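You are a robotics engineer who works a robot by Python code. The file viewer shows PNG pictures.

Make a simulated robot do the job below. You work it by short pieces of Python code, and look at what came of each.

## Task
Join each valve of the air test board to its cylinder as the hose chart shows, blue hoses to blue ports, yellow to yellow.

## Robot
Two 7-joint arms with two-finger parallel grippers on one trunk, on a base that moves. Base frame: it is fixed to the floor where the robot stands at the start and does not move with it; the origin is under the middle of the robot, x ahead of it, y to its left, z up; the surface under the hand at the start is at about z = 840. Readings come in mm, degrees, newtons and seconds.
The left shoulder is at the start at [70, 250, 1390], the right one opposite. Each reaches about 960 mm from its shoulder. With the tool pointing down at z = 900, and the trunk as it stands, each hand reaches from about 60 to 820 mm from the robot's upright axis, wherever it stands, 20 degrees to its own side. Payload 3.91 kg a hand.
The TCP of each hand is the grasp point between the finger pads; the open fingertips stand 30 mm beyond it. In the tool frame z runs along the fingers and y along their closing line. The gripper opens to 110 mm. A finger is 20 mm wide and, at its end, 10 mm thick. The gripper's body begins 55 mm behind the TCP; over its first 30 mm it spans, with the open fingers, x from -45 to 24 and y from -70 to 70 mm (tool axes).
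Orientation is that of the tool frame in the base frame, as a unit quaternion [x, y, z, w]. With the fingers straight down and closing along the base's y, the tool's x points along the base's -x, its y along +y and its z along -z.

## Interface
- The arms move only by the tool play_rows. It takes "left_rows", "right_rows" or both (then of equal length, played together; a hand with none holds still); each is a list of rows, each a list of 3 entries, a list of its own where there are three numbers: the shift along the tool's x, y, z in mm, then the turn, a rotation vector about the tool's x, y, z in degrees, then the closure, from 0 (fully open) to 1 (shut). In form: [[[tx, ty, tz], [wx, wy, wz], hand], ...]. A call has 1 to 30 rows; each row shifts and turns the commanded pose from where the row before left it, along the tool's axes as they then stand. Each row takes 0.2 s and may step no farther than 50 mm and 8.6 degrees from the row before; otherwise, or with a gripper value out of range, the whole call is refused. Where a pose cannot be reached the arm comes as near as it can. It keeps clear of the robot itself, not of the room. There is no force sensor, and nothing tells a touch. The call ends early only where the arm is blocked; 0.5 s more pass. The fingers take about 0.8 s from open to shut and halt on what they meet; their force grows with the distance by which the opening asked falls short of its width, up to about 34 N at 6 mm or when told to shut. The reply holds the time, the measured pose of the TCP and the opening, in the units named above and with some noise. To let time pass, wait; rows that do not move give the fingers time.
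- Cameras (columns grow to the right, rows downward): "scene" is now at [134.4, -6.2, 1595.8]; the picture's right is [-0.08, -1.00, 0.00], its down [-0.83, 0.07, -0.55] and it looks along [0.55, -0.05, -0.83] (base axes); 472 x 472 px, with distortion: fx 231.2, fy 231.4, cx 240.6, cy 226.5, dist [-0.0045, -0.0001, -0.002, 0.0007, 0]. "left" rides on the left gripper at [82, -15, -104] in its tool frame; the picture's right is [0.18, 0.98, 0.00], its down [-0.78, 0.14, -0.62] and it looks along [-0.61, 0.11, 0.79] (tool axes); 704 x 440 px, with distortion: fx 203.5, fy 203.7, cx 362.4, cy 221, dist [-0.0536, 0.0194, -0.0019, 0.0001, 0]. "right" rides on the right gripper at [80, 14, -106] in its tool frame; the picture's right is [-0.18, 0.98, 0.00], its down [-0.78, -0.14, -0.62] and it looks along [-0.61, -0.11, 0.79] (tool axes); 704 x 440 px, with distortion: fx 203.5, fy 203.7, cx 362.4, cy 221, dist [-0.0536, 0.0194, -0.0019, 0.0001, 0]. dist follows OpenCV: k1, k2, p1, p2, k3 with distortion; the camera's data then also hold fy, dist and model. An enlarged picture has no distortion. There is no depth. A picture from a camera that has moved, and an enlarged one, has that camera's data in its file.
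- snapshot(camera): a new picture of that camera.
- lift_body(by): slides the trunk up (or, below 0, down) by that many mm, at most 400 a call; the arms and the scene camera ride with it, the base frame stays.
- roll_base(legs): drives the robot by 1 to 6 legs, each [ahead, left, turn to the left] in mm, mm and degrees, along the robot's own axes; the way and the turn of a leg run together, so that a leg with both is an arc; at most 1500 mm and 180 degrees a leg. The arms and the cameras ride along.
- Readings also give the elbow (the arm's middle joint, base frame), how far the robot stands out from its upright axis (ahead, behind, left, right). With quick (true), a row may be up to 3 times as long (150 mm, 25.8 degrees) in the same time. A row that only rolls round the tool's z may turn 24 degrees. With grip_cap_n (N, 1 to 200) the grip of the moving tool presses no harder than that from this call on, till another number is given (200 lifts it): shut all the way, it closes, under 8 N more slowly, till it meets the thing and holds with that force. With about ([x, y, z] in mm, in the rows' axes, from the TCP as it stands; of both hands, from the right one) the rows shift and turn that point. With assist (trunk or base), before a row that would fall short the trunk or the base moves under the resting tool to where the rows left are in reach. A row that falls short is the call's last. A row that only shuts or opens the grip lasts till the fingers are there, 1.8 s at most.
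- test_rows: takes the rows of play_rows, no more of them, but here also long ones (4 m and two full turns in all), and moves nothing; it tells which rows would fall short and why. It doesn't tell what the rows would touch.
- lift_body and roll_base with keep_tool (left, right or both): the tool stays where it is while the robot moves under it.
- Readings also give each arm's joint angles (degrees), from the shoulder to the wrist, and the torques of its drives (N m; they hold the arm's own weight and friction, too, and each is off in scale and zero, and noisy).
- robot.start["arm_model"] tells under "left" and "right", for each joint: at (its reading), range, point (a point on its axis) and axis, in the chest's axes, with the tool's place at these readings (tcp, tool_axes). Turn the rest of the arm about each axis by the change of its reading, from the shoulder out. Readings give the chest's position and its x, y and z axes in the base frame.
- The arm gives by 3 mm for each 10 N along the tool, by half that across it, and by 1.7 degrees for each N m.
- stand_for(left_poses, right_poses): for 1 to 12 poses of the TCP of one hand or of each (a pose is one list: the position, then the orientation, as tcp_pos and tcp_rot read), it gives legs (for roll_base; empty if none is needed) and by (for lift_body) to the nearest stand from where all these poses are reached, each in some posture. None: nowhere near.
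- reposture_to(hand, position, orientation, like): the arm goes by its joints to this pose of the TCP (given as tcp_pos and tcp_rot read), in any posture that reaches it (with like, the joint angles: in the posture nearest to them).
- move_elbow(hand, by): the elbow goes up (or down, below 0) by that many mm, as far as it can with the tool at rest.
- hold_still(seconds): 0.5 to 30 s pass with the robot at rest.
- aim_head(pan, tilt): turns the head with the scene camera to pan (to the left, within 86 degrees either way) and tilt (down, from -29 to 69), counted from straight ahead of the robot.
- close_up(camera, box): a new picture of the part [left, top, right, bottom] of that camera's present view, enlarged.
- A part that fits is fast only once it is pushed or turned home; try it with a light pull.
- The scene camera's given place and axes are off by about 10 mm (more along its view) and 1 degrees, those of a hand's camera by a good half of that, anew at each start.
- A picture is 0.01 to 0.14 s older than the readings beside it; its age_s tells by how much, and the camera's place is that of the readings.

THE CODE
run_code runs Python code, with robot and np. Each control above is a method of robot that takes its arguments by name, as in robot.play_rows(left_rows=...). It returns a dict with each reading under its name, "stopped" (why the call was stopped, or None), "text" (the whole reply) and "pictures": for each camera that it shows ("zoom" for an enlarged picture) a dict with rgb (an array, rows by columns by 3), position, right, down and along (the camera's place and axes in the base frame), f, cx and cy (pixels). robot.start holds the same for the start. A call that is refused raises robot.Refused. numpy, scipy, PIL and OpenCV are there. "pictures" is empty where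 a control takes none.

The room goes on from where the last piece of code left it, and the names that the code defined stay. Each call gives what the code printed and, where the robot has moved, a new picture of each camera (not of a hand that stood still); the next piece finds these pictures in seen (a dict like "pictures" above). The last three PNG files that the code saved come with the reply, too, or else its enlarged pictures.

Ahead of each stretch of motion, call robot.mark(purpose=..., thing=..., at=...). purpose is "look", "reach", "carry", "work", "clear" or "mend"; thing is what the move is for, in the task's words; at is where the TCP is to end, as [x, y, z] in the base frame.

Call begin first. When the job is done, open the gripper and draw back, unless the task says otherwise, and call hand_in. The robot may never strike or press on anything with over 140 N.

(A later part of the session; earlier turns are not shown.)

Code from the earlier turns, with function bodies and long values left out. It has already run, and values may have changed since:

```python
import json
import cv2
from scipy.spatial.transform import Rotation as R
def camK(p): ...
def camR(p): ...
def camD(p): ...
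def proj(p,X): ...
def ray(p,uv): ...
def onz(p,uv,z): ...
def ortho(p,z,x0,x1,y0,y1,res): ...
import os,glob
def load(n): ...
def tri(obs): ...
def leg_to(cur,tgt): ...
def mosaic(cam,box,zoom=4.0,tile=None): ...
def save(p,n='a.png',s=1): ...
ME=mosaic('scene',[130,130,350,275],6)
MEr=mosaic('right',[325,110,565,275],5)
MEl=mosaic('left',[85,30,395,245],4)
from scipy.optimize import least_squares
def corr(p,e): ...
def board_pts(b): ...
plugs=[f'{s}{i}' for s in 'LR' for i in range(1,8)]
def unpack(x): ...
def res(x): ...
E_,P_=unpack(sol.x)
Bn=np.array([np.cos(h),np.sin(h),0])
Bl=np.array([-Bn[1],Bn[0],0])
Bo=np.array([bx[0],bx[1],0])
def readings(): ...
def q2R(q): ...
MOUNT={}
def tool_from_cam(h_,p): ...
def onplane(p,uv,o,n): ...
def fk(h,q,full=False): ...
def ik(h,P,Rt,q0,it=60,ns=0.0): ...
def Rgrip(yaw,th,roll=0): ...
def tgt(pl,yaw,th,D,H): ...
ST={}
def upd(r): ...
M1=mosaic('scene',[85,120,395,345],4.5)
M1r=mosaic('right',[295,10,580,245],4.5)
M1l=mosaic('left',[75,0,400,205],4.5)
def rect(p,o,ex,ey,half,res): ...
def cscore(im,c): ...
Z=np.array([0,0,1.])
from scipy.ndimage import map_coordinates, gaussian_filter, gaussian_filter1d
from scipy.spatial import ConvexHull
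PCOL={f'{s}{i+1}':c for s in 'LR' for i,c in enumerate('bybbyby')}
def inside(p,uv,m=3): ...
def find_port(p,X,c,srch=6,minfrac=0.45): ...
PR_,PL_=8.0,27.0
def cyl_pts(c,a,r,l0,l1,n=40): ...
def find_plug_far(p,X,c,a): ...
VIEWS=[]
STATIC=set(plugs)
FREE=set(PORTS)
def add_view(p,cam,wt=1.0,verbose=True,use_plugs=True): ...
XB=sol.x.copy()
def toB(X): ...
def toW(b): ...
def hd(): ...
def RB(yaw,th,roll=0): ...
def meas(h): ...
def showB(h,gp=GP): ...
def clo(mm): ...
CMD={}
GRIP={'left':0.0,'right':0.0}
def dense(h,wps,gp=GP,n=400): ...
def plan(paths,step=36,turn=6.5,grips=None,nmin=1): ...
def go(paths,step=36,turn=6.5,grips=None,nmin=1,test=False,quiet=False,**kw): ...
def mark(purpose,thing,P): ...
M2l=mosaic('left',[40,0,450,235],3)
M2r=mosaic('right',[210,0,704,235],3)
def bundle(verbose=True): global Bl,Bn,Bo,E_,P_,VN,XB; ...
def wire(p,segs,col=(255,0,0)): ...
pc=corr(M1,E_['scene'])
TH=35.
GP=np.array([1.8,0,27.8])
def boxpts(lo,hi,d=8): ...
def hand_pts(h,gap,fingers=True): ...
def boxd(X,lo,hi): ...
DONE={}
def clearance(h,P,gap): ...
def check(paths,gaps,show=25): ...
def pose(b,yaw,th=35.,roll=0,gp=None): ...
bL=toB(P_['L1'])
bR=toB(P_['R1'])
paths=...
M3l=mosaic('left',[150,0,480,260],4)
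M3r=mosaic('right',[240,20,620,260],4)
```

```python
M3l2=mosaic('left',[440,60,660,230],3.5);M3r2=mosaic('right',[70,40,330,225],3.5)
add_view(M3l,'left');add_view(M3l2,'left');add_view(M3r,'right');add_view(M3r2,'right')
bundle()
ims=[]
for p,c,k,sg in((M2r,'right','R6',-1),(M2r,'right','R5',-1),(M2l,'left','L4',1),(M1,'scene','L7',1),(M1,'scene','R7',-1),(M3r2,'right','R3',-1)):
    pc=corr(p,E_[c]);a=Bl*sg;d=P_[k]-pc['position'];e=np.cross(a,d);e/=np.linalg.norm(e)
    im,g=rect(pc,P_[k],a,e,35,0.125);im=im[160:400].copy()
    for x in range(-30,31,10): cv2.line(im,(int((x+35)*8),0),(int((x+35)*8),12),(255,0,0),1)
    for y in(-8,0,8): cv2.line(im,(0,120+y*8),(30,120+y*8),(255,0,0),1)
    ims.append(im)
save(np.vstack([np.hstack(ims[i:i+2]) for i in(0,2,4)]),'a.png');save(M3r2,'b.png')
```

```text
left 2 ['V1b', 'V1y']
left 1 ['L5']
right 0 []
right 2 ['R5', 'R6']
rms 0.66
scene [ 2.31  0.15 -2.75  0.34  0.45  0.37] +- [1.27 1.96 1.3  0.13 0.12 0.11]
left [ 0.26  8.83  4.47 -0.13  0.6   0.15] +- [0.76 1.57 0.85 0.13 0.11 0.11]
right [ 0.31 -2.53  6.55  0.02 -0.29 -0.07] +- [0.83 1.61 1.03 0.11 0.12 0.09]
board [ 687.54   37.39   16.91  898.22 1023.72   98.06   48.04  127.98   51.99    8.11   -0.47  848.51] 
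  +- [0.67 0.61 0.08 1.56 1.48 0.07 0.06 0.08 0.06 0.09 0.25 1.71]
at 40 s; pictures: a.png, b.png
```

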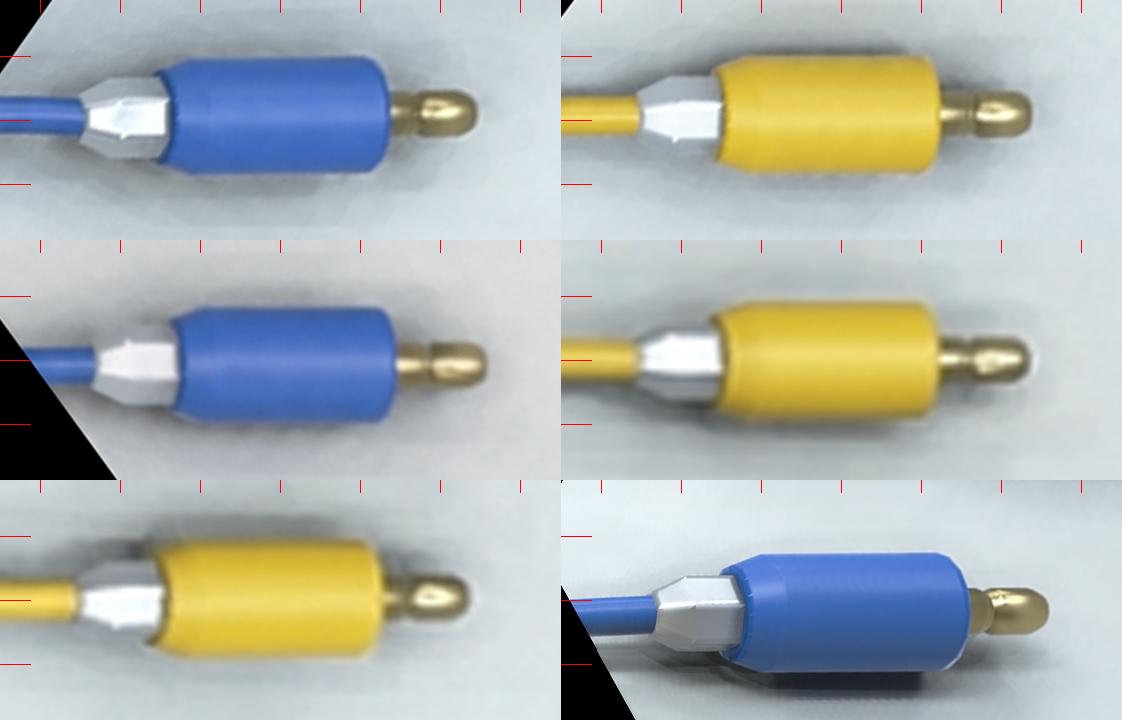

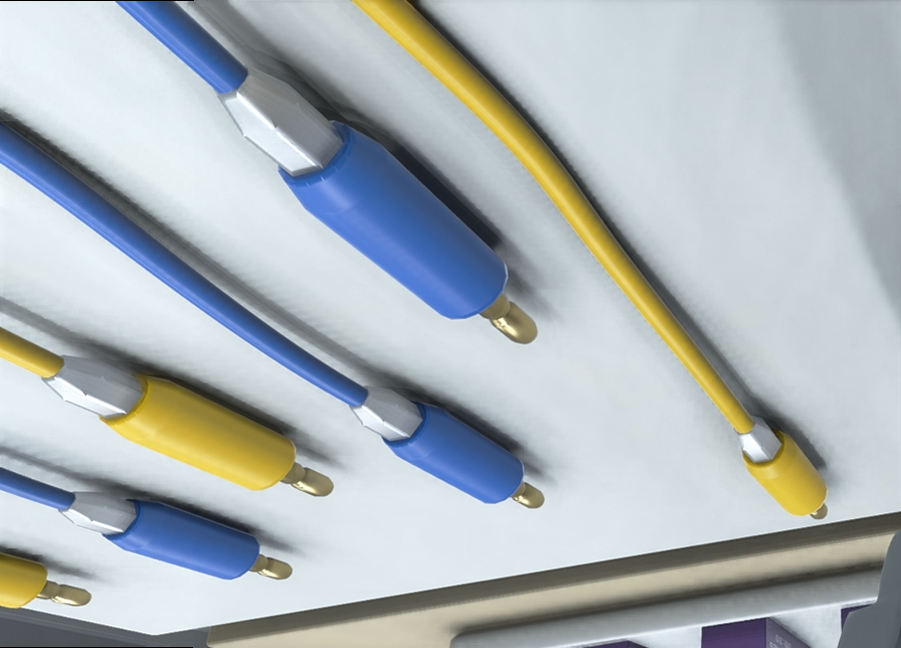

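```python
SH=np.array([7.1,26.5,3.5,5.8,0.8])  # radius, length, taper length, rear radius, chamfer
def ring(c,a,r,n=36):
    e1=np.cross(a,[0.13,0.21,0.97]);e1/=np.linalg.norm(e1);e2=np.cross(a,e1);an=np.arange(n)*2*np.pi/n
    return c+r*(np.outer(np.cos(an),e1)+np.outer(np.sin(an),e2))
def body_pts(c,a,sh=None):
    r,L,tl,rr,ch=SH if sh is None else sh
    return np.vstack([ring(c+a*s,a,q) for s,q in((L/2,r-ch),(L/2-ch,r),(-L/2+tl,r),(-L/2,rr))])
def hull2(uv): return uv[ConvexHull(uv).vertices]
def hdist(H,pts):
    e=np.roll(H,-1,0)-H;n=np.c_[e[:,1],-e[:,0]];n/=np.linalg.norm(n,axis=1,keepdims=True)+1e-12
    return (pts@n.T-(n*H).sum(1)).max(1)
def nscore(im,c):
    return cscore(im,c)/(im.astype(np.float32).max(2)+40)
def sil_edges(p,c,a,col,w=2.0,occ=()):
    L=SH[1];H=hull2(proj(p,body_pts(c,a)));sc=np.linalg.norm(proj(p,c+np.array(p['right']))-proj(p,c))
    Hc=np.vstack([H,H[:1]]);s=np.r_[0,np.cumsum(np.linalg.norm(np.diff(Hc,axis=0),axis=1))];t=np.linspace(0,s[-1],90,endpoint=False)
    f=lambda t:np.c_[np.interp(t%s[-1],s,Hc[:,0]),np.interp(t%s[-1],s,Hc[:,1])]
    Q=f(t);T=f(t+sc*.5)-f(t-sc*.5);N=np.c_[T[:,1],-T[:,0]];N/=np.linalg.norm(N,axis=1,keepdims=True)
    ok=inside(p,Q,w*sc+4)
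    ok&=hdist(hull2(proj(p,cyl_pts(c,a,5.0,-L/2-10,-L/2-.5))),Q)>0.3*sc
    ok&=hdist(hull2(proj(p,cyl_pts(c,a,3.0,L/2+.5,L/2+12))),Q)>(0.3*sc if (col=='y' or (p['position']-c)@a>0) else -9*sc)
    for o in occ: ok&=hdist(o,Q)>0.5*sc
    if ok.sum()<5: return np.zeros((0,2))
    lo=np.maximum(Q.min(0)-w*sc-12,0).astype(int);hi=(Q.max(0)+w*sc+12).astype(int)
    S_=gaussian_filter(nscore(p['rgb'][lo[1]:hi[1],lo[0]:hi[0]],col),0.6)
    ts=np.arange(-w*sc-3,w*sc+3.01,0.25);G=Q[:,None]+N[:,None]*ts[None,:,None]-lo
    v=map_coordinates(S_,[G[...,1],G[...,0]],order=1,mode='nearest');d=-np.gradient(gaussian_filter1d(v,2,axis=1),axis=1);out=[]
    for i in np.where(ok)[0]:
        k=12+d[i,12:-12].argmax();vi,vo=v[i,k-12],v[i,k+12]
        if vi>0.3 and vi-vo>0.22:
            kk=slice(k-8,k+9);wt=np.clip(d[i,kk]-0.4*d[i,k],0,None);out.append(Q[i]+N[i]*(wt@ts[kk])/wt.sum())
    return np.array(out).reshape(-1,2)
def pxmm(p,c): return float(np.linalg.norm(proj(p,c+np.array(p['right']))-proj(p,c)))
def find_plug(p,X,col,a,ws=(4,1.5,1.0)):
    if ((X-p['position'])@p['along'])<30 or not inside(p,proj(p,X),10)[0]: return None
    d=X-p['position'];d/=np.linalg.norm(d);e1=np.cross(d,a);e1/=np.linalg.norm(e1);e2=np.cross(d,e1);c=X.copy();sc=pxmm(p,X)
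    for w in ws:
        E=sil_edges(p,c,a,col,w)
        if len(E)<35: return None
        so=least_squares(lambda x:hdist(hull2(proj(p,body_pts(c+e1*x[0]+e2*x[1],a))),E)/sc,[0,0],loss='cauchy',f_scale=0.3 if w<3 else 1)
        c=c+e1*so.x[0]+e2*so.x[1]
    return c,E,float(np.median(np.abs(so.fun)))
CL=[]
for p,cam in((M2l,'left'),(M2r,'right'),(M3l,'left'),(M3l2,'left'),(M3r,'right'),(M3r2,'right'),(M1,'scene')):
    pc=corr(p,E_[cam])
    for k in plugs:
        a=Bl*(1 if k[0]=='L' else -1);f=find_plug(pc,P_[k],PCOL[k],a)
        if f: CL.append((pc,k,a,f[0],f[1]))
def rs(x):
    r=[]
    for i,(pc,k,a,c,E) in enumerate(CL):
        d=c-pc['position'];d/=np.linalg.norm(d);e1=np.cross(d,a);e1/=np.linalg.norm(e1);e2=np.cross(d,e1)
        r.append(hdist(hull2(proj(pc,body_pts(c+e1*x[5+2*i]+e2*x[6+2*i],a,x[:5]))),E))
    return np.concatenate(r)
CL=[c for c in CL if pxmm(c[0],c[3])>2.2];print(len(CL))
so=least_squares(rs,np.r_[SH,np.zeros(2*len(CL))],loss='cauchy',f_scale=0.7,max_nfev=12);print(so.x[:5],np.median(np.abs(so.fun)))
```

```text
17
[ 7.28 25.8   3.65  5.99  0.52] 0.2643986802052325
at 40 s; pictures: none, as the robot has not moved
```

```python
SH=np.array([7.22,26,3.6,5.95,0.55]);PR_=7.2;PL_=26.
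def add_view(p,cam,wt=1.0,verbose=True,use_plugs=True):
    pc=corr(p,E_[cam]);ob={}
    for k in FREE:
        if (P_[k]-pc['position'])@pc['along']<25: continue
        f=find_port(pc,P_[k],k[-1])
        if f is not None: ob[k]=(proj(pc,f[0])[0],max(0.5,0.15*pxmm(pc,P_[k])))
    if use_plugs:
      for k in STATIC:
        f=find_plug(pc,P_[k],PCOL[k],Bl*(1 if k[0]=='L' else -1))
        if f is not None and f[2]<0.35: ob[k]=(proj(pc,f[0])[0],max(0.6,0.25*pxmm(pc,P_[k])))
    VIEWS.append(dict(cam=cam,p={k:v for k,v in p.items() if k!='rgb'},ob=ob,wt=wt))
    if verbose: print(cam,len(ob),' '.join(sorted(ob)))
VIEWS=[];XB=XB[:58]
for p,c,w in((ME,'scene',6),(MEr,'right',6),(MEl,'left',6),(M1,'scene',1),(M1r,'right',1),(M1l,'left',1),(M2l,'left',1),(M2r,'right',1),(M3l,'left',1),(M3l2,'left',1),(M3r,'right',1),(M3r2,'right',1)): add_view(p,c,w)
bundle();print(VN)
print({k:toB(P_[k]).round(1).tolist() for k in ['L1','R1']})
def fingers(h):
    p,Rt=meas(h);g=ST[h+'_finger_gap']/2;segs=[]
    for s in(1,-1):
        segs.append([p+Rt@np.array(v) for v in([10,s*g,-30],[10,s*g,30],[-10,s*g,30],[-10,s*g,-30])])
        segs.append([p+Rt@np.array(v) for v in([10,s*g,30],[10,s*(g+10),30],[10,s*(g+10),8])])
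    return segs
def crop(p,im,X,w=260,h=200):
    u=proj(p,X)[0];M=np.array([[1,0,w-u[0]],[0,1,h-u[1]]]);return cv2.warpAffine(im,M.round(),(2*w,2*h))
o=[]
for h,p,k in(('left',M3l,'L1'),('right',M3r,'R1')):
    pc=corr(p,E_[h]);a=Bl*(1 if h=='left' else -1)
    im=wire(pc,fingers(h)+[ring(P_[k]+a*s,a,7.2) for s in(12.5,-9.4)])
    o.append(crop(pc,im,meas(h)[0]+meas(h)[1]@[10,0,45],260,280))
save(np.hstack(o),'a.png',1.3)
```

```text
scene 34 CRIMPb CRIMPy EJECTb EJECTy GRIPb GRIPy L1 L2 L3 L4 L5 L6 L7 LIFTb LIFTy PUSHb PUSHy R1 R2 R3 R4 R5 R6 R7 V1b V1y V2b V2y V3b V3y V4b V4y V5b V5y
right 25 CRIMPb CRIMPy EJECTb EJECTy L3 L4 L5 L6 L7 PUSHb PUSHy R1 R2 R3 R4 R5 R6 R7 V2y V3b V3y V4b V4y V5b V5y
left 22 EJECTb EJECTy L1 L2 L3 L4 L5 L6 L7 R1 R2 R3 R4 R5 R6 R7 V1b V1y V2b V2y V3b V5y
scene 34 CRIMPb CRIMPy EJECTb EJECTy GRIPb GRIPy L1 L2 L3 L4 L5 L6 L7 LIFTb LIFTy PUSHb PUSHy R1 R2 R3 R4 R5 R6 R7 V1b V1y V2b V2y V3b V3y V4b V4y V5b V5y
right 30 CRIMPb CRIMPy EJECTb EJECTy GRIPb GRIPy L1 L2 L3 L4 L5 L6 L7 LIFTb LIFTy R1 R2 R3 R4 R5 R6 R7 V1b V1y V2b V3y V4b V4y V5b V5y
left 28 CRIMPb CRIMPy EJECTb EJECTy GRIPb GRIPy L1 L2 L3 L4 L5 L6 LIFTb PUSHb PUSHy R2 R3 R4 V1b V1y V2b V2y V3b V3y V4b V4y V5b V5y
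left 13 GRIPb GRIPy L1 L2 L3 L4 L5 LIFTb LIFTy V1b V1y V2b V2y
right 13 CRIMPy EJECTb EJECTy R1 R2 R3 R4 R5 R6 V4b V4y V5b V5y
left 2 V1b V1y
left 4 L2 L3 L4 L5
right 1 R2
right 5 R2 R3 R4 R5 R6
rms 0.26
scene [ 2.72  1.29 -4.19  0.4   0.41  0.41] +- [1.15 1.68 0.91 0.13 0.12 0.11]
left [ 1.36 10.22  4.47 -0.04  0.42  0.16] +- [0.56 1.17 0.61 0.09 0.08 0.08]
right [-0.97 -1.47  6.5   0.16 -0.11  0.01] +- [0.55 1.24 0.62 0.09 0.08 0.07]
board [ 686.03   37.17   16.82  899.79 1024.82   98.01   48.    127.99   52.      8.03   -0.01  847.64] 
  +- [0.41 0.4  0.06 1.2  1.14 0.06 0.06 0.07 0.06 0.08 0.18 1.3 ]
[[-0.2   0.25 -0.04  0.02  0.02  0.01]
 [ 0.29 -0.81  0.15  0.07  0.03  0.03]
 [ 0.75 -0.08 -0.64  0.04 -0.13  0.11]
 [ 0.01 -0.   -0.    0.01  0.01  0.01]
 [ 0.04 -0.01 -0.09  0.    0.04 -0.03]
 [-0.09  0.12 -0.13 -0.04 -0.01 -0.01]
 [-0.05 -0.16  0.31  0.07 -0.02 -0.05]
 [ 0.02 -0.02  0.28  0.   -0.03  0.03]
 [ 0.05 -0.04  0.03  0.01  0.01  0.01]
 [ 0.07  0.09 -0.1  -0.03  0.05  0.06]
 [-0.02  0.01 -0.   -0.   -0.01 -0.  ]
 [-0.05  0.03 -0.12  0.01 -0.02  0.  ]]
{'L1': [-48.6, 235.9, 847.6], 'R1': [-87.8, -317.0, 847.6]}
at 40 s; pictures: a.png
```

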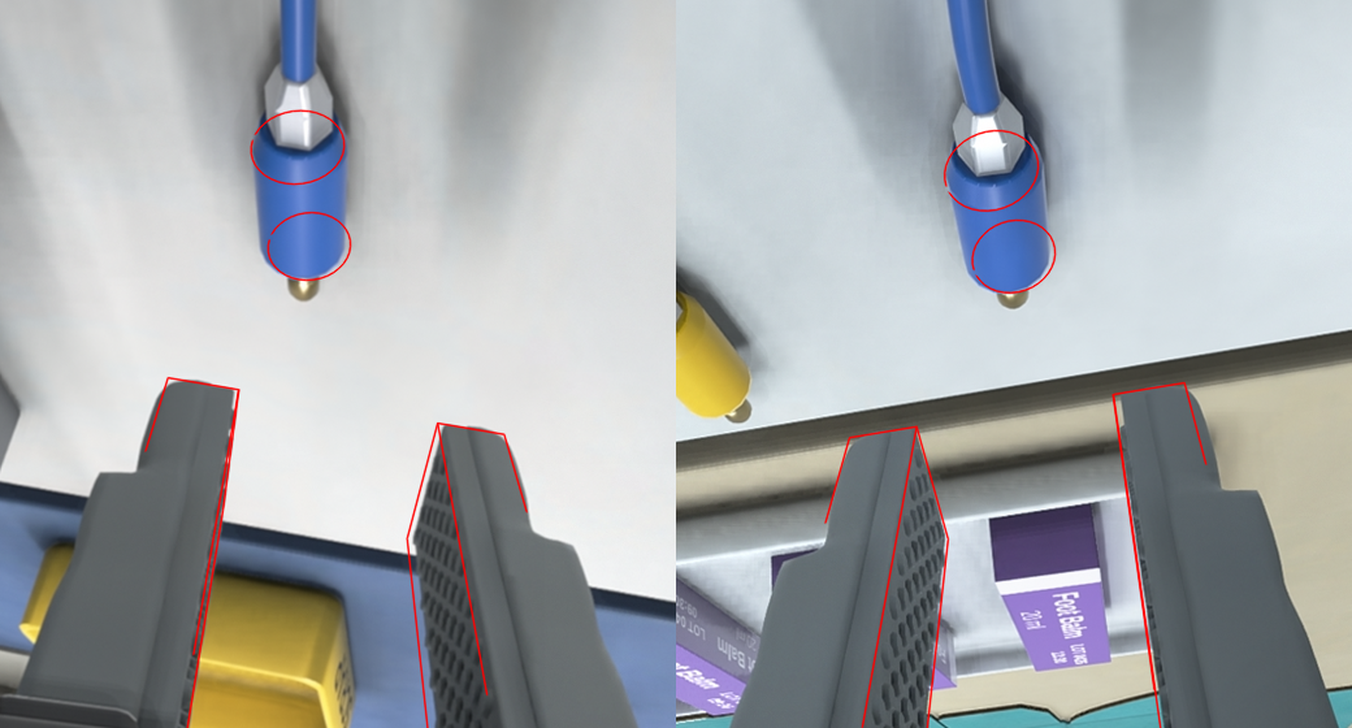

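```python
def adir(yaw,pitch=0):
    y,p_=np.radians(yaw),np.radians(pitch);return (Bn*np.cos(y)+Bl*np.sin(y))*np.cos(p_)+Z*np.sin(p_)
def fit_table(pc,b,yaw,col,ws=(5,3,1.5,1.0),occ=()):
    x=np.array([b[0],b[1],yaw],float);zt=XB[29]
    for w in ws:
        c=toW([x[0],x[1],zt]);E=sil_edges(pc,c,adir(x[2]),col,w,occ);sc=pxmm(pc,c)
        so=least_squares(lambda x:hdist(hull2(proj(pc,body_pts(toW([x[0],x[1],zt]),adir(x[2])))),E)/sc,x,loss='cauchy',f_scale=0.25 if w<3 else 1);x=so.x
    return np.array([x[0],x[1],zt]),x[2],len(E),float(np.median(np.abs(so.fun)))
fL=fit_table(corr(M3l,E_['left']),toB(P_['L1']),88,'b');fR=fit_table(corr(M3r,E_['right']),toB(P_['R1']),-92,'b');print(fL,fR)
bL,bR=fL[0],fR[0]
paths={'left':[pose(bL+[-4,0,18],78,35,-7),pose(bL+[0,0,2.0],78,35,-7)],'right':[pose(bR+[0,0,1.0],fR[1])]}
check(paths,{'left':29,'right':28})
```

```text
(array([-48.35, 235.76, 847.64]), np.float64(85.72474994604495), 73, 0.035380739355205235) (array([ -88.03, -316.95,  847.64]), np.float64(-93.98317370073734), 69, 0.022003454530786892)
clear {('left', 'table'): (-0.2, 1.0), ('left', 'valves'): (6.1, 1.0), ('left', 'cyl'): (19.0, 0.57), ('right', 'table'): (1.7, 1.0), ('right', 'valves'): (21.5, 1.0)} hands 176
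at 40 s; pictures: none, as the robot has not moved
```

```python
mark('reach','first blue hose',paths['left'][-1])
r=go(paths,step=12)
def near(h,zoom=6,box=None):
    return mosaic(h,box or ([305,150,420,222] if h=='right' else [305,145,420,217]),zoom)
A_=near('left');B_=near('right')
def duo(*ps,n='a.png',s=1):
    ims=[(p['rgb'] if isinstance(p,dict) else p) for p in ps];H=max(i.shape[0] for i in ims)
    save(np.hstack([np.pad(i,((0,H-i.shape[0]),(0,4),(0,0))) for i in ims]),n,s)
duo(A_,B_)
```

```text
left 6 rows [-50.17 236.46 851.03] [77.9  34.86 -6.92] lag [-1.83  0.7   1.39] gap 29.0 q [  63.   16. -102.   59. -136.   80.  -41.]
right 6 rows [ -87.91 -315.53  848.48] [-93.77  34.94  -0.19] lag [ 0.12  1.42 -0.16] gap 28.4 q [  63.   24. -100.   60. -126.   87.  -37.]
at 42 s; pictures: scene, right, left, a.png
```

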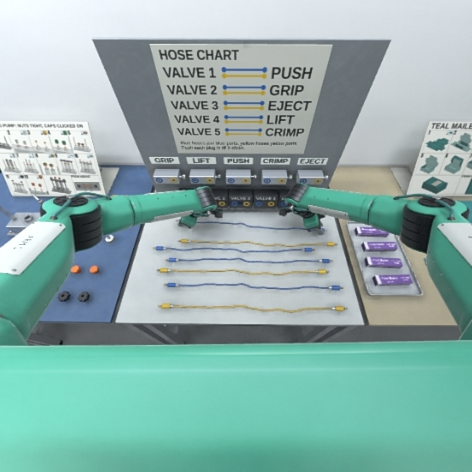

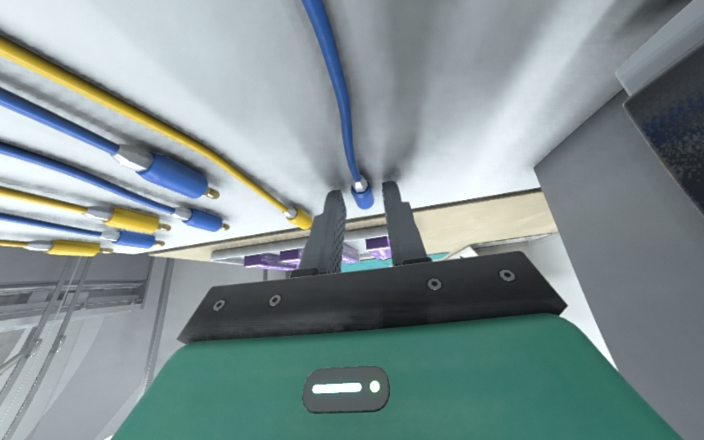

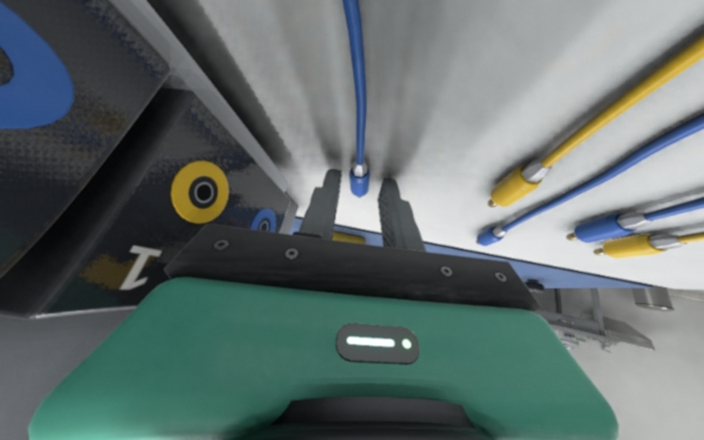

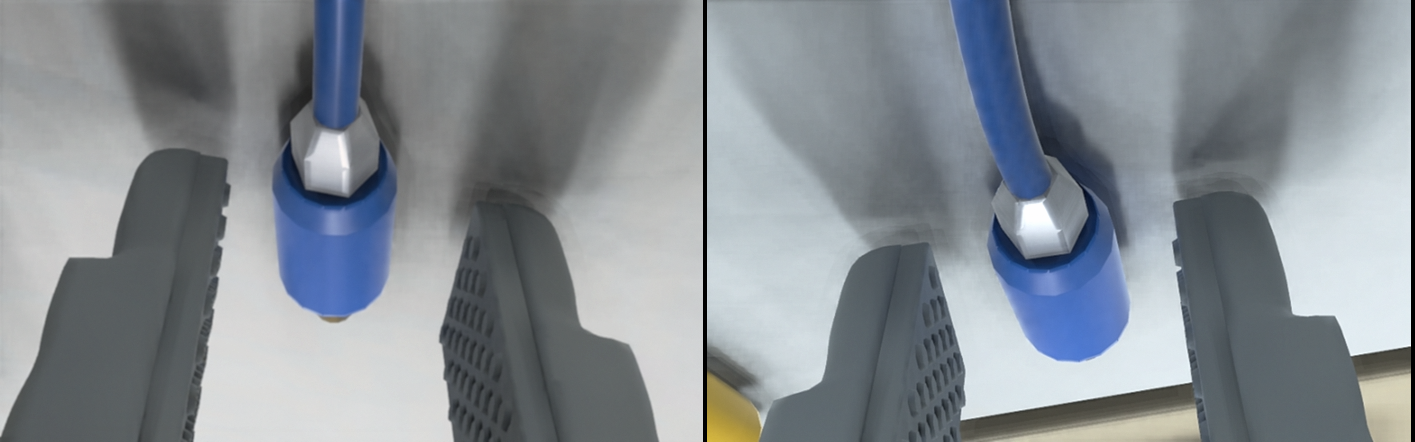

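```python
def sync(*hs):
    for h in hs or('left','right'): CMD[h]=meas(h)
def shifted(h,d,P=None):
    p,Rt=P or CMD[h];return p+np.asarray(d,float)@np.array([Bn,Bl,Z]),Rt
def grip(g,pre=None,**kw):
    rows={}
    for h,v in g.items():
        rows[h+'_rows']=[]
        if pre is not None:
            d=np.asarray(pre.get(h,[0,0,0]),float);P=shifted(h,d)
            rows[h+'_rows']+=[[(CMD[h][1].T@(P[0]-CMD[h][0])).tolist(),[0,0,0],GRIP[h]],[[0,0,0],[0,0,0],GRIP[h]]];CMD[h]=P
        rows[h+'_rows'].append([[0,0,0],[0,0,0],v]);GRIP[h]=v
    r=upd(robot.play_rows(**rows,**kw))
    for h in g: print(h,*showB(h),'gap',ST[h+'_finger_gap'],r['stopped'])
    return r
sync()
r=grip({'left':1.0,'right':1.0},pre={'left':[0.8,-0.5,-1.8],'right':[0,-1.0,-0.6]})
A_=near('left');B_=near('right');duo(A_,B_)
```

```text
left [-48.47 235.85 848.64] [77.82 34.89 -6.9 ] gap 13.7 None
right [ -87.14 -319.13  848.7 ] [-93.64  35.    -0.33] gap 13.4 None
at 43 s; pictures: scene, right, left, a.png
```

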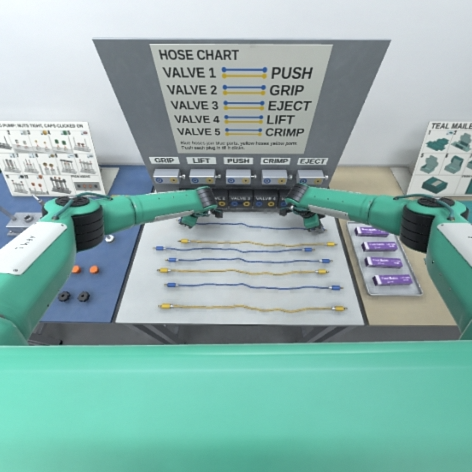

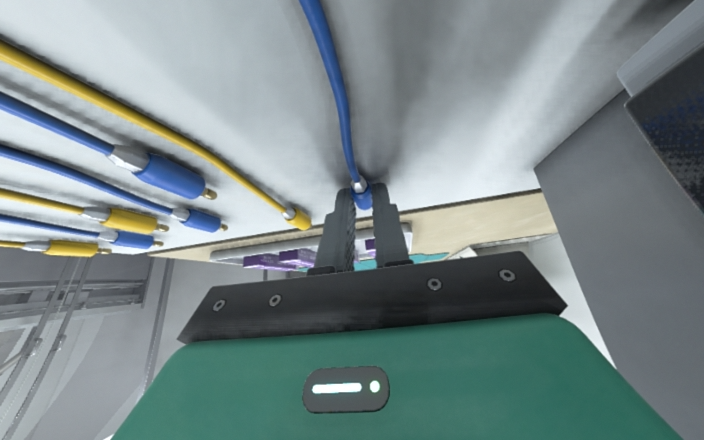

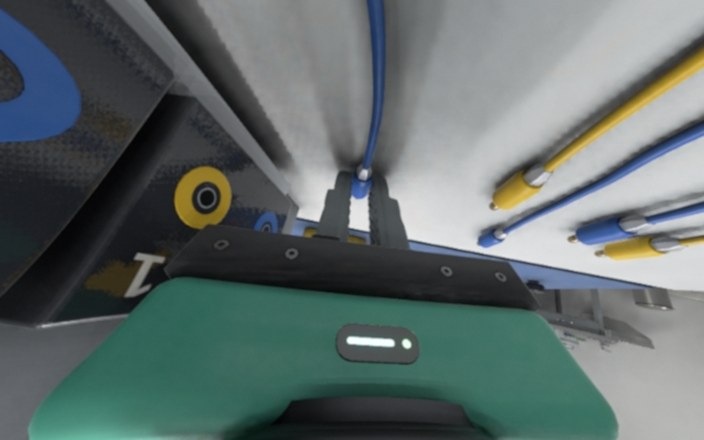

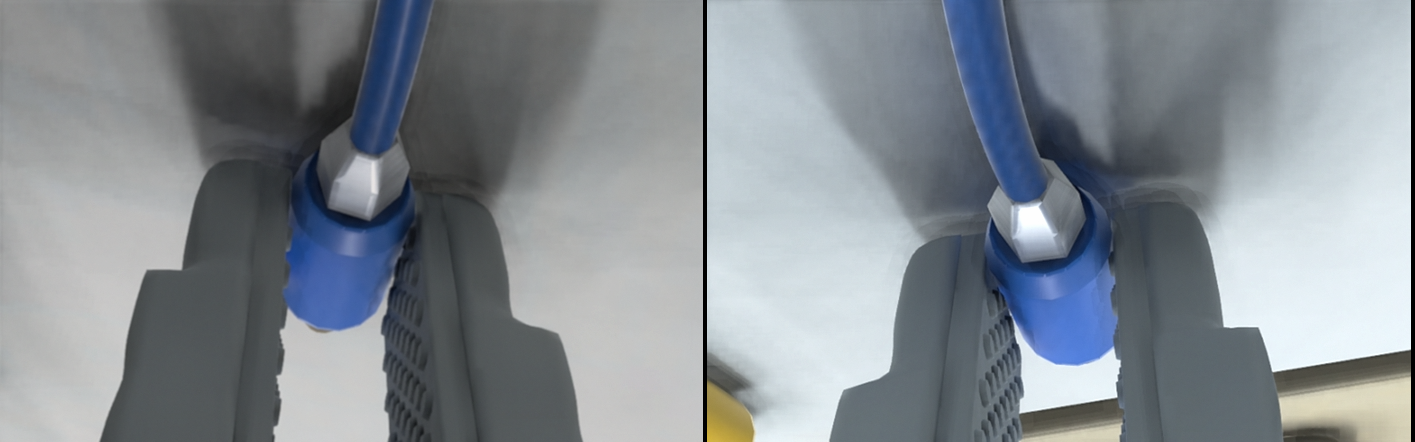

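```python
CMD['left']=pose(bL+[0.8,-0.5,0.2],78,35,-7);CMD['right']=pose(bR+[0,-1.0,0.4],fR[1])
mark('mend','right plug of the first blue hose',pose(bR+[0,1,0.4],fR[1]))
r=grip({'right':clo(19)})
r=grip({'right':1.0},pre={'right':[0,2.2,-0.3]})
print(showB('left'))
```

```text
right [ -87.21 -319.29  848.39] [-93.87  34.96   0.01] gap 19.3 None
right [ -88.03 -314.75  848.79] [-93.87  34.96   0.01] gap 13.3 None
(array([-48.55, 235.97, 848.73]), array([77.9 , 34.86, -6.92]))
at 45 s; pictures: scene
```

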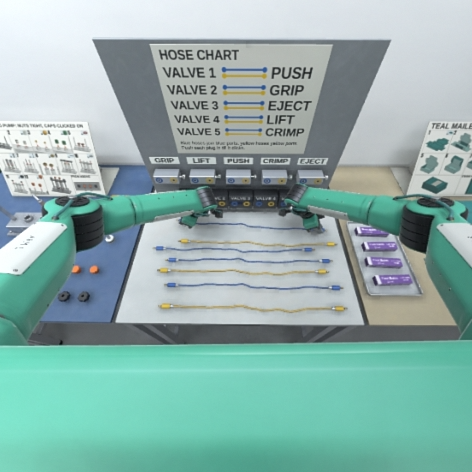

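```python
def toolcam(h,p):
    """the picture with its camera pose in the tool frame (calibrated mount)"""
    s=-1 if h=='left' else 1
    q=dict(p);q['position']=MNT[h][0];q['right'],q['down'],q['along']=MNT[h][1]
    return corr(q,E_[h])
MS={'left':[],'right':[]}
def note_mount(h,p):
    t,Rt=meas(h);MS[h].append((Rt.T@(p['position']-t),camR(p)@Rt))
    MNT[h]=(np.mean([m[0] for m in MS[h]],0),R.from_matrix([m[1] for m in MS[h]]).mean().as_matrix())
MNT={}
G0={h:near(h) for h in('left','right')}
for h in G0: note_mount(h,G0[h]);print(h,MNT[h][0],MOUNT[h][0],np.round(MNT[h][1],4).tolist())
def axis_t(pitch,yaw):
    t=np.radians(TH+pitch);y=np.radians(yaw);return np.array([-np.cos(t)*np.cos(y),np.sin(y),np.sin(t)*np.cos(y)])
def rear_edges(pc,c,a,w=0.7):
    Q3=ring(c-a*SH[1]/2,a,SH[3],48);cc=c-a*SH[1]/2;v=pc['position']-cc;v-=a*(v@a);v/=np.linalg.norm(v)
    Q3=Q3[((Q3-cc)@v)/SH[3]>0.35];sc=pxmm(pc,cc);L=gaussian_filter(pc['rgb'].astype(np.float32).sum(2),0.8);out=[]
    for X in Q3:
        ts=np.arange(-w,w+.01,0.04);uv=proj(pc,X+np.outer(ts,(X-cc)/SH[3]))
        val=map_coordinates(L,[uv[:,1],uv[:,0]],order=1);d=np.gradient(gaussian_filter1d(val,2));k=d.argmax()
        if 2<k<len(ts)-3 and d[k]>0.8: out.append(uv[k])
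    return np.array(out).reshape(-1,2)
def inhand(h,p,col,x0,sig=(0.6,0.4,1.5,5,2),show=True):
    """x = along the plug, sideways, up (from GP), pitch up, yaw"""
    pc=toolcam(h,p);a0=axis_t(0,0);up=np.array([-np.sin(np.radians(TH)),0,-np.cos(np.radians(TH))]);ey=np.array([0,1.,0])
    mk=lambda x:(GP+a0*x[0]+ey*x[1]+up*x[2],axis_t(-x[3],x[4]))
    x=np.array(x0,float);g=ST[h+'_finger_gap']/2+0.3
    occ=[hull2(proj(pc,boxpts([-10,s*g if s>0 else -g-10,-20],[10,g+10 if s>0 else -g,30],50))) for s in(1,-1)]
    for w in(3,1.5,0.8,0.6):
        c,a=mk(x);E=sil_edges(pc,c,a,col,w,occ);E2=rear_edges(pc,c,a) if w<1 else np.zeros((0,2));sc=pxmm(pc,c)
        def f(x):
            c,a=mk(x);r=[hdist(hull2(proj(pc,body_pts(c,a))),E)/sc/0.15]
            if len(E2): r.append(hdist(hull2(proj(pc,ring(c-a*SH[1]/2,a,SH[3]))),E2)/sc/0.15)
            return np.concatenate(r+[(x-x0)/sig])
        so=least_squares(f,x,loss='soft_l1',f_scale=1.5 if w<2 else 6);x=so.x
    c,a=mk(x)
    im=wire(pc,[np.vstack([ring(c+a*s,a,q)]*2)[:37] for s,q in((12.45,7.22),(-9.4,7.22),(-13,5.95),(-23,2.5))]+[[c+a*13,c+a*25.5]],(255,60,60))
    for e in np.vstack([E,E2]): cv2.circle(im,tuple(np.round(e).astype(int).tolist()),1,(0,255,0),-1)
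    print(h,'in hand',x.round(2),len(E),len(E2),'res',np.median(np.abs(so.fun)).round(2))
    return dict(x=x,c=c,a=a,tip=c+a*25.5,im=crop(pc,im,c,150,170))
def expect(h,b,yaw):
    p,Rt=meas(h);d=Rt.T@(toW(b)-p)-GP;up=np.array([-np.sin(np.radians(TH)),0,-np.cos(np.radians(TH))])
    return np.array([d@axis_t(0,0),0,d@up,0,0])
XH={'left':expect('left',bL,0),'right':expect('right',bR,0)};print(XH)
IH={h:inhand(h,G0[h],'b',XH[h]) for h in G0}
duo(IH['left']['im'],IH['right']['im'],s=2)
```

```text
left [  82.64  -15.63 -104.98] [  81.64  -14.14 -103.54] [[0.1784, 0.984, -0.0019], [-0.7745, 0.1393, -0.617], [-0.6069, 0.1115, 0.7869]]
right [  80.58   14.48 -106.  ] [  80.72   15.33 -106.59] [[-0.1781, 0.984, -0.0005], [-0.7766, -0.1408, -0.614], [-0.6043, -0.109, 0.7893]]
{'left': array([-0.16,  0.  , -1.11,  0.  ,  0.  ]), 'right': array([ 2.19,  0.  , -1.14,  0.  ,  0.  ])}
left in hand [-0.11  0.78 -0.54  1.19  1.09] 20 18 res 0.24
right in hand [ 2.42 -0.59 -1.37  0.96 -0.21] 19 18 res 0.25
at 45 s; pictures: a.png
```

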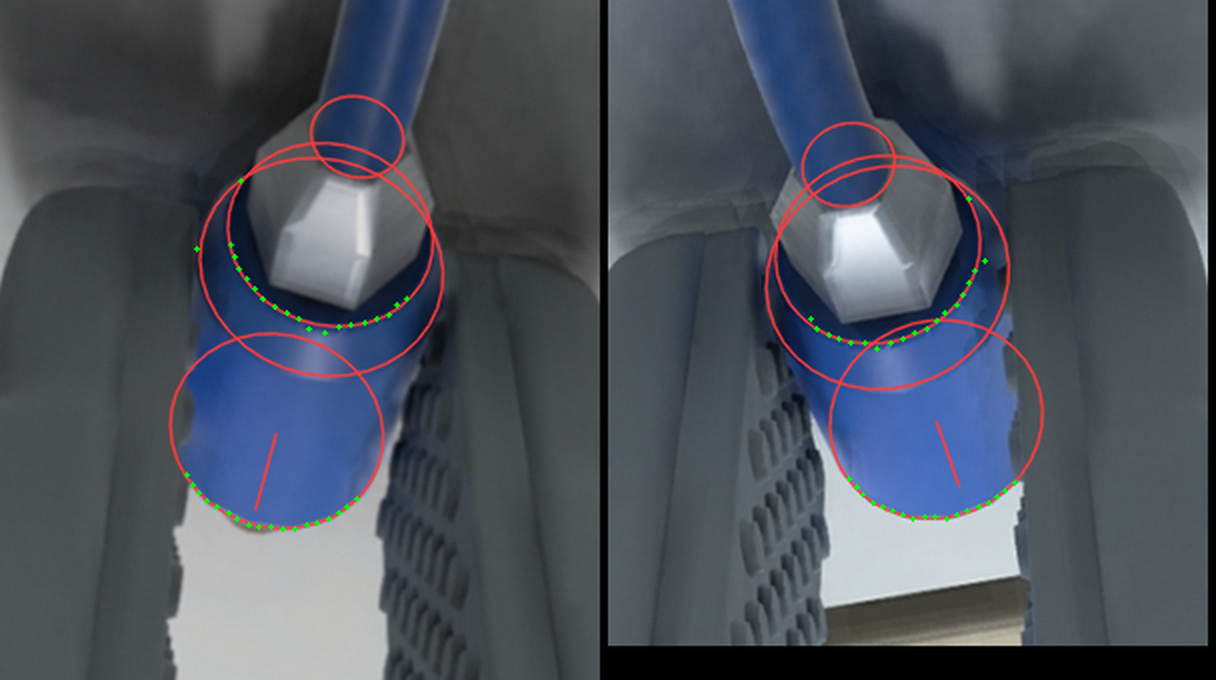

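```python
for h in('left','right'):
    last=None
    for f in sorted(glob.glob(f'pics/*_{h}.json'),key=lambda s:int(s.split('/')[1].split('_')[0])):
        p=json.load(open(f));p={k:(np.array(v) if isinstance(v,list) else v) for k,v in p.items()}
        c,Rc=MNT[h];Rt=camR(p).T@Rc;t=p['position']-Rt@c;b=toB(t+Rt@GP).round(2)
        if last is None or np.abs(b-last).max()>0.01: print(h,f,b)
        last=b
    print(showB(h),ST[h+'_tcp_pos'],ST[h+'_tcp_rot'])
print(robot.start['left_tcp_pos'],robot.start['left_tcp_rot'])
print([m for m in dir(robot) if not m.startswith('_')])
```

```text
left pics/000_left.json [ -30.52  279.11 1378.09]
left pics/013_left.json [ -30.58  279.01 1378.31]
left pics/018_left.json [ -30.61  278.92 1378.29]
left pics/026_left.json [ -30.58  279.01 1378.29]
left pics/033_left.json [-450.78  295.38 1378.  ]
left pics/064_left.json [-1371.21   531.04  1379.12]
left pics/086_left.json [-1371.32   531.21  1379.12]
left pics/115_left.json [-171.01  302.89 1377.89]
left pics/141_left.json [-209.69  250.82 1075.33]
left pics/173_left.json [-62.95 236.91 893.94]
left pics/185_left.json [-49.4  237.42 850.08]
left pics/189_left.json [-48.5  235.85 848.64]
left pics/192_left.json [-48.55 235.97 848.74]
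(array([-48.55, 235.97, 848.73]), array([77.9 , 34.86, -6.92])) [569.6, 234.4, 872.4] [0.713, -0.632, -0.181, -0.245]
right pics/000_right.json [-314.61 -190.82 1441.64]
right pics/013_right.json [-314.33 -190.8  1441.67]
right pics/018_right.json [-314.35 -190.92 1441.67]
right pics/026_right.json [-314.34 -190.82 1441.67]
right pics/033_right.json [-573.62 -240.33 1442.43]
right pics/064_right.json [-825.73  448.35 1442.63]
right pics/086_right.json [-825.93  448.23 1442.74]
right pics/115_right.json [-295.67 -232.07 1441.38]
right pics/141_right.json [-266.63 -300.69 1076.29]
right pics/173_right.json [ -87.7  -315.74  893.86]
right pics/185_right.json [ -88.25 -316.88  849.14]
right pics/189_right.json [ -87.8  -318.42  849.58]
right pics/192_right.json [ -88.02 -314.75  848.8 ]
(array([ -88.03, -314.75,  848.79]), array([-93.87,  34.96,   0.01])) [689.6, -275.5, 872.6] [0.594, 0.746, -0.187, 0.235]
[576.8, 294.4, 1407.3] [-0.001, 1.0, 0.0, -0.001]
['Refused', 'start']
at 45 s; pictures: none, as the robot has not moved
```

```python
def loadn(n):
    p=load(n)
    if 'dist' in p: p['dist']=np.array(p['dist'])
    return p
RD={'right':{'185':([-87.91,-315.53,848.48],[-93.77,34.94,-0.19]),'189':([-87.14,-319.13,848.7],[-93.64,35.,-0.33]),'192':([-88.03,-314.75,848.79],[-93.87,34.96,0.01])},
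    'left':{'185':([-50.17,236.46,851.03],[77.9,34.86,-6.92]),'189':([-48.47,235.85,848.64],[77.82,34.89,-6.9])}}
def withtool(h,p,P):
    q=dict(p);c,Rc=MNT[h];q['position']=P[0]+P[1]@c;q['right'],q['down'],q['along']=Rc@P[1].T;return q
for h in RD:
    for n,(b,an) in RD[h].items():
        p=loadn(f'{n}_{h}');q=withtool(h,p,pose(b,*an))
        for lab,pp in(('cam',p),('tcp',q)):
            pc=corr(pp,E_[h]);o=[]
            for k in (['R2','R3','R4'] if h=='right' else ['L2','L3','L4']):
                f=find_plug(pc,P_[k],PCOL[k],Bl*(1 if h=='left' else -1))
                o.append(None if f is None else (toB(f[0])-toB(P_[k])).round(2))
            if h=='left':
                f=find_port(pc,P_['V1y'],'y');o.append(None if f is None else (toB(f[0])-toB(P_['V1y'])).round(2))
            print(h,n,lab,o)
```

```text
right 185 cam [array([-0.93,  0.95, -1.11]), array([-0.26,  1.  , -0.66]), array([-0.72,  1.34, -0.9 ])]
right 185 tcp [array([-0.91,  1.35, -2.22]), array([-0.27,  2.01, -1.86]), array([-0.8 ,  2.07, -2.23])]
right 189 cam [array([-1.16,  0.58,  0.14]), array([-0.5 ,  0.46,  0.39]), array([-0.78,  0.92,  0.13])]
right 189 tcp [array([-0.06,  0.24, -0.52]), array([ 0.34, -0.31, -0.26]), array([ 0.27, -0.04, -0.61])]
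right 192 cam [array([-1.38,  0.86, -0.29]), array([-0.67,  1.02,  0.01]), array([-1.05,  1.33, -0.11])]
right 192 tcp [array([-1.37,  0.84, -0.28]), array([-0.68,  1.02,  0.01]), array([-1.04,  1.32, -0.1 ])]
left 185 cam [array([0.22, 0.23, 0.12]), array([-0.24, -0.28, -0.4 ]), array([0.07, 0.12, 0.09]), array([-0.  ,  0.76,  0.44])]
left 185 tcp [array([-0.94, -0.  ,  0.86]), array([-1.33, -0.47,  0.56]), array([-1.01, -0.42,  1.21]), array([-0.  ,  0.44,  1.09])]
left 189 cam [array([-0.59, -0.21,  0.25]), array([-0.87, -0.55, -0.25]), array([-0.64, -0.46,  0.44]), array([0.  , 0.56, 0.52])]
left 189 tcp [array([-0.55, -0.16,  0.29]), array([-0.72, -0.44, -0.19]), array([-0.52, -0.3 ,  0.48]), array([0.  , 0.52, 0.48])]
at 45 s; pictures: none, as the robot has not moved
```

```python
for h in('left','right'):
    MS[h].append(MOUNT[h])
    for n,(b,an) in RD[h].items():
        p=loadn(f'{n}_{h}');t,Rt=pose(b,*an);MS[h].append((Rt.T@(p['position']-t),camR(p)@Rt))
    MNT[h]=(np.mean([m[0] for m in MS[h]],0),R.from_matrix([m[1] for m in MS[h]]).mean().as_matrix());print(h,MNT[h][0])
def tcp_read(h): return np.array(ST[h+'_tcp_pos'],float),q2R(ST[h+'_tcp_rot'])
MEAS={}
def refresh(hs=('left','right')):
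    for h in hs:
        p=robot.snapshot(camera=h)['pictures'][h];c,Rc=MNT[h];Rt=R.from_matrix(camR(p).T@Rc).as_matrix();MEAS[h]=(p['position']-Rt@c,Rt)
        t,Rr_=tcp_read(h);MS[h].append((Rr_.T@(p['position']-t),camR(p)@Rr_))
def meas(h): return MEAS[h]
def upd(r):
    for k,v in r.items():
        if k not in('pictures','text','stopped','taken'): ST[k]=v
    refresh();return r
refresh()
CMD['right']=pose(bR+[0,1.2,0.1],fR[1])
IH={h:inhand(h,G0[h],'b',XH[h]) for h in G0}
tL,tR=toB(P_['V3b']),toB(P_['EJECTb'])
paths={'left':[pose(bL+[-14,-8,35],76,35,-7),pose([-115,150,965],42,35,-2),pose(tL+[-85,8,18],5),pose(tL+[-50,0,1],0)],
       'right':[pose(bR+[-4,8,38],-91),pose([-125,-285,995],-50),pose(tR+[-85,-8,2],-6),pose(tR+[-50,0,1],0)]}
check(paths,{'left':14,'right':14});go(paths,test=True)
```

```text
left [  82.31  -15.38 -104.26]
right [  80.27   14.69 -106.29]
left in hand [-0.07  0.9  -0.62  1.03  1.07] 21 18 res 0.27
right in hand [ 2.51 -0.64 -0.96  0.86 -0.21] 19 18 res 0.24
clear {('left', 'table'): (-1.1, 0.0), ('left', 'valves'): (5.3, 0.0), ('left', 'cyl'): (21.9, 0.07), ('right', 'table'): (0.8, 0.0), ('right', 'valves'): (21.5, 0.0)} hands 130
left 17 every row is in reach
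right 17 every row is in reach
at 45 s; pictures: scene
```

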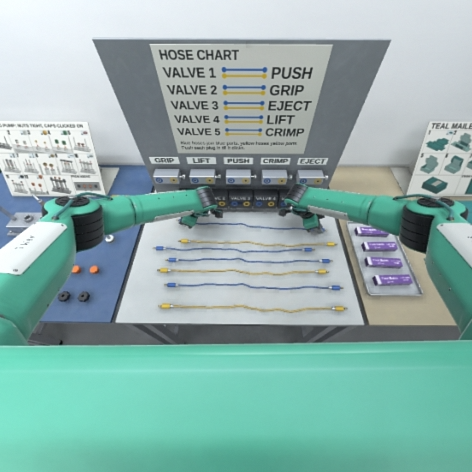

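```python
mark('carry','first blue hose to VALVE 3 and EJECT',paths['left'][-1])
r=go(paths,step=30,turn=6)
G1={h:near(h) for h in('left','right')}
IH={h:inhand(h,G1[h],'b',XH[h]) for h in G1}
duo(G1['left'],G1['right'])
duo(IH['left']['im'],IH['right']['im'],s=2,n='b.png')
save(mosaic('scene',[140,150,350,290],5),'c.png')
```

```text
left 19 rows [-50.15  24.17 900.71] [-0.11 35.04  0.  ] lag [-0.15  0.17 -0.08] gap 13.7 q [  74.   12. -114.   78. -143.   56.  -86.]
right 19 rows [ -48.33 -221.69 1024.68] [ 0.13 35.03 -0.13] lag [ 1.69  0.27 -1.14] gap 13.3 q [  85.   43. -111.  101. -137.   55.  -99.]
left in hand [-0.2  -0.84  2.01  0.66  1.16] 12 10 res 1.71
right in hand [ 2.18 -0.55 -0.96  2.39 -0.51] 15 15 res 0.58
at 50 s; pictures: scene, right, left, a.png, b.png, c.png
```

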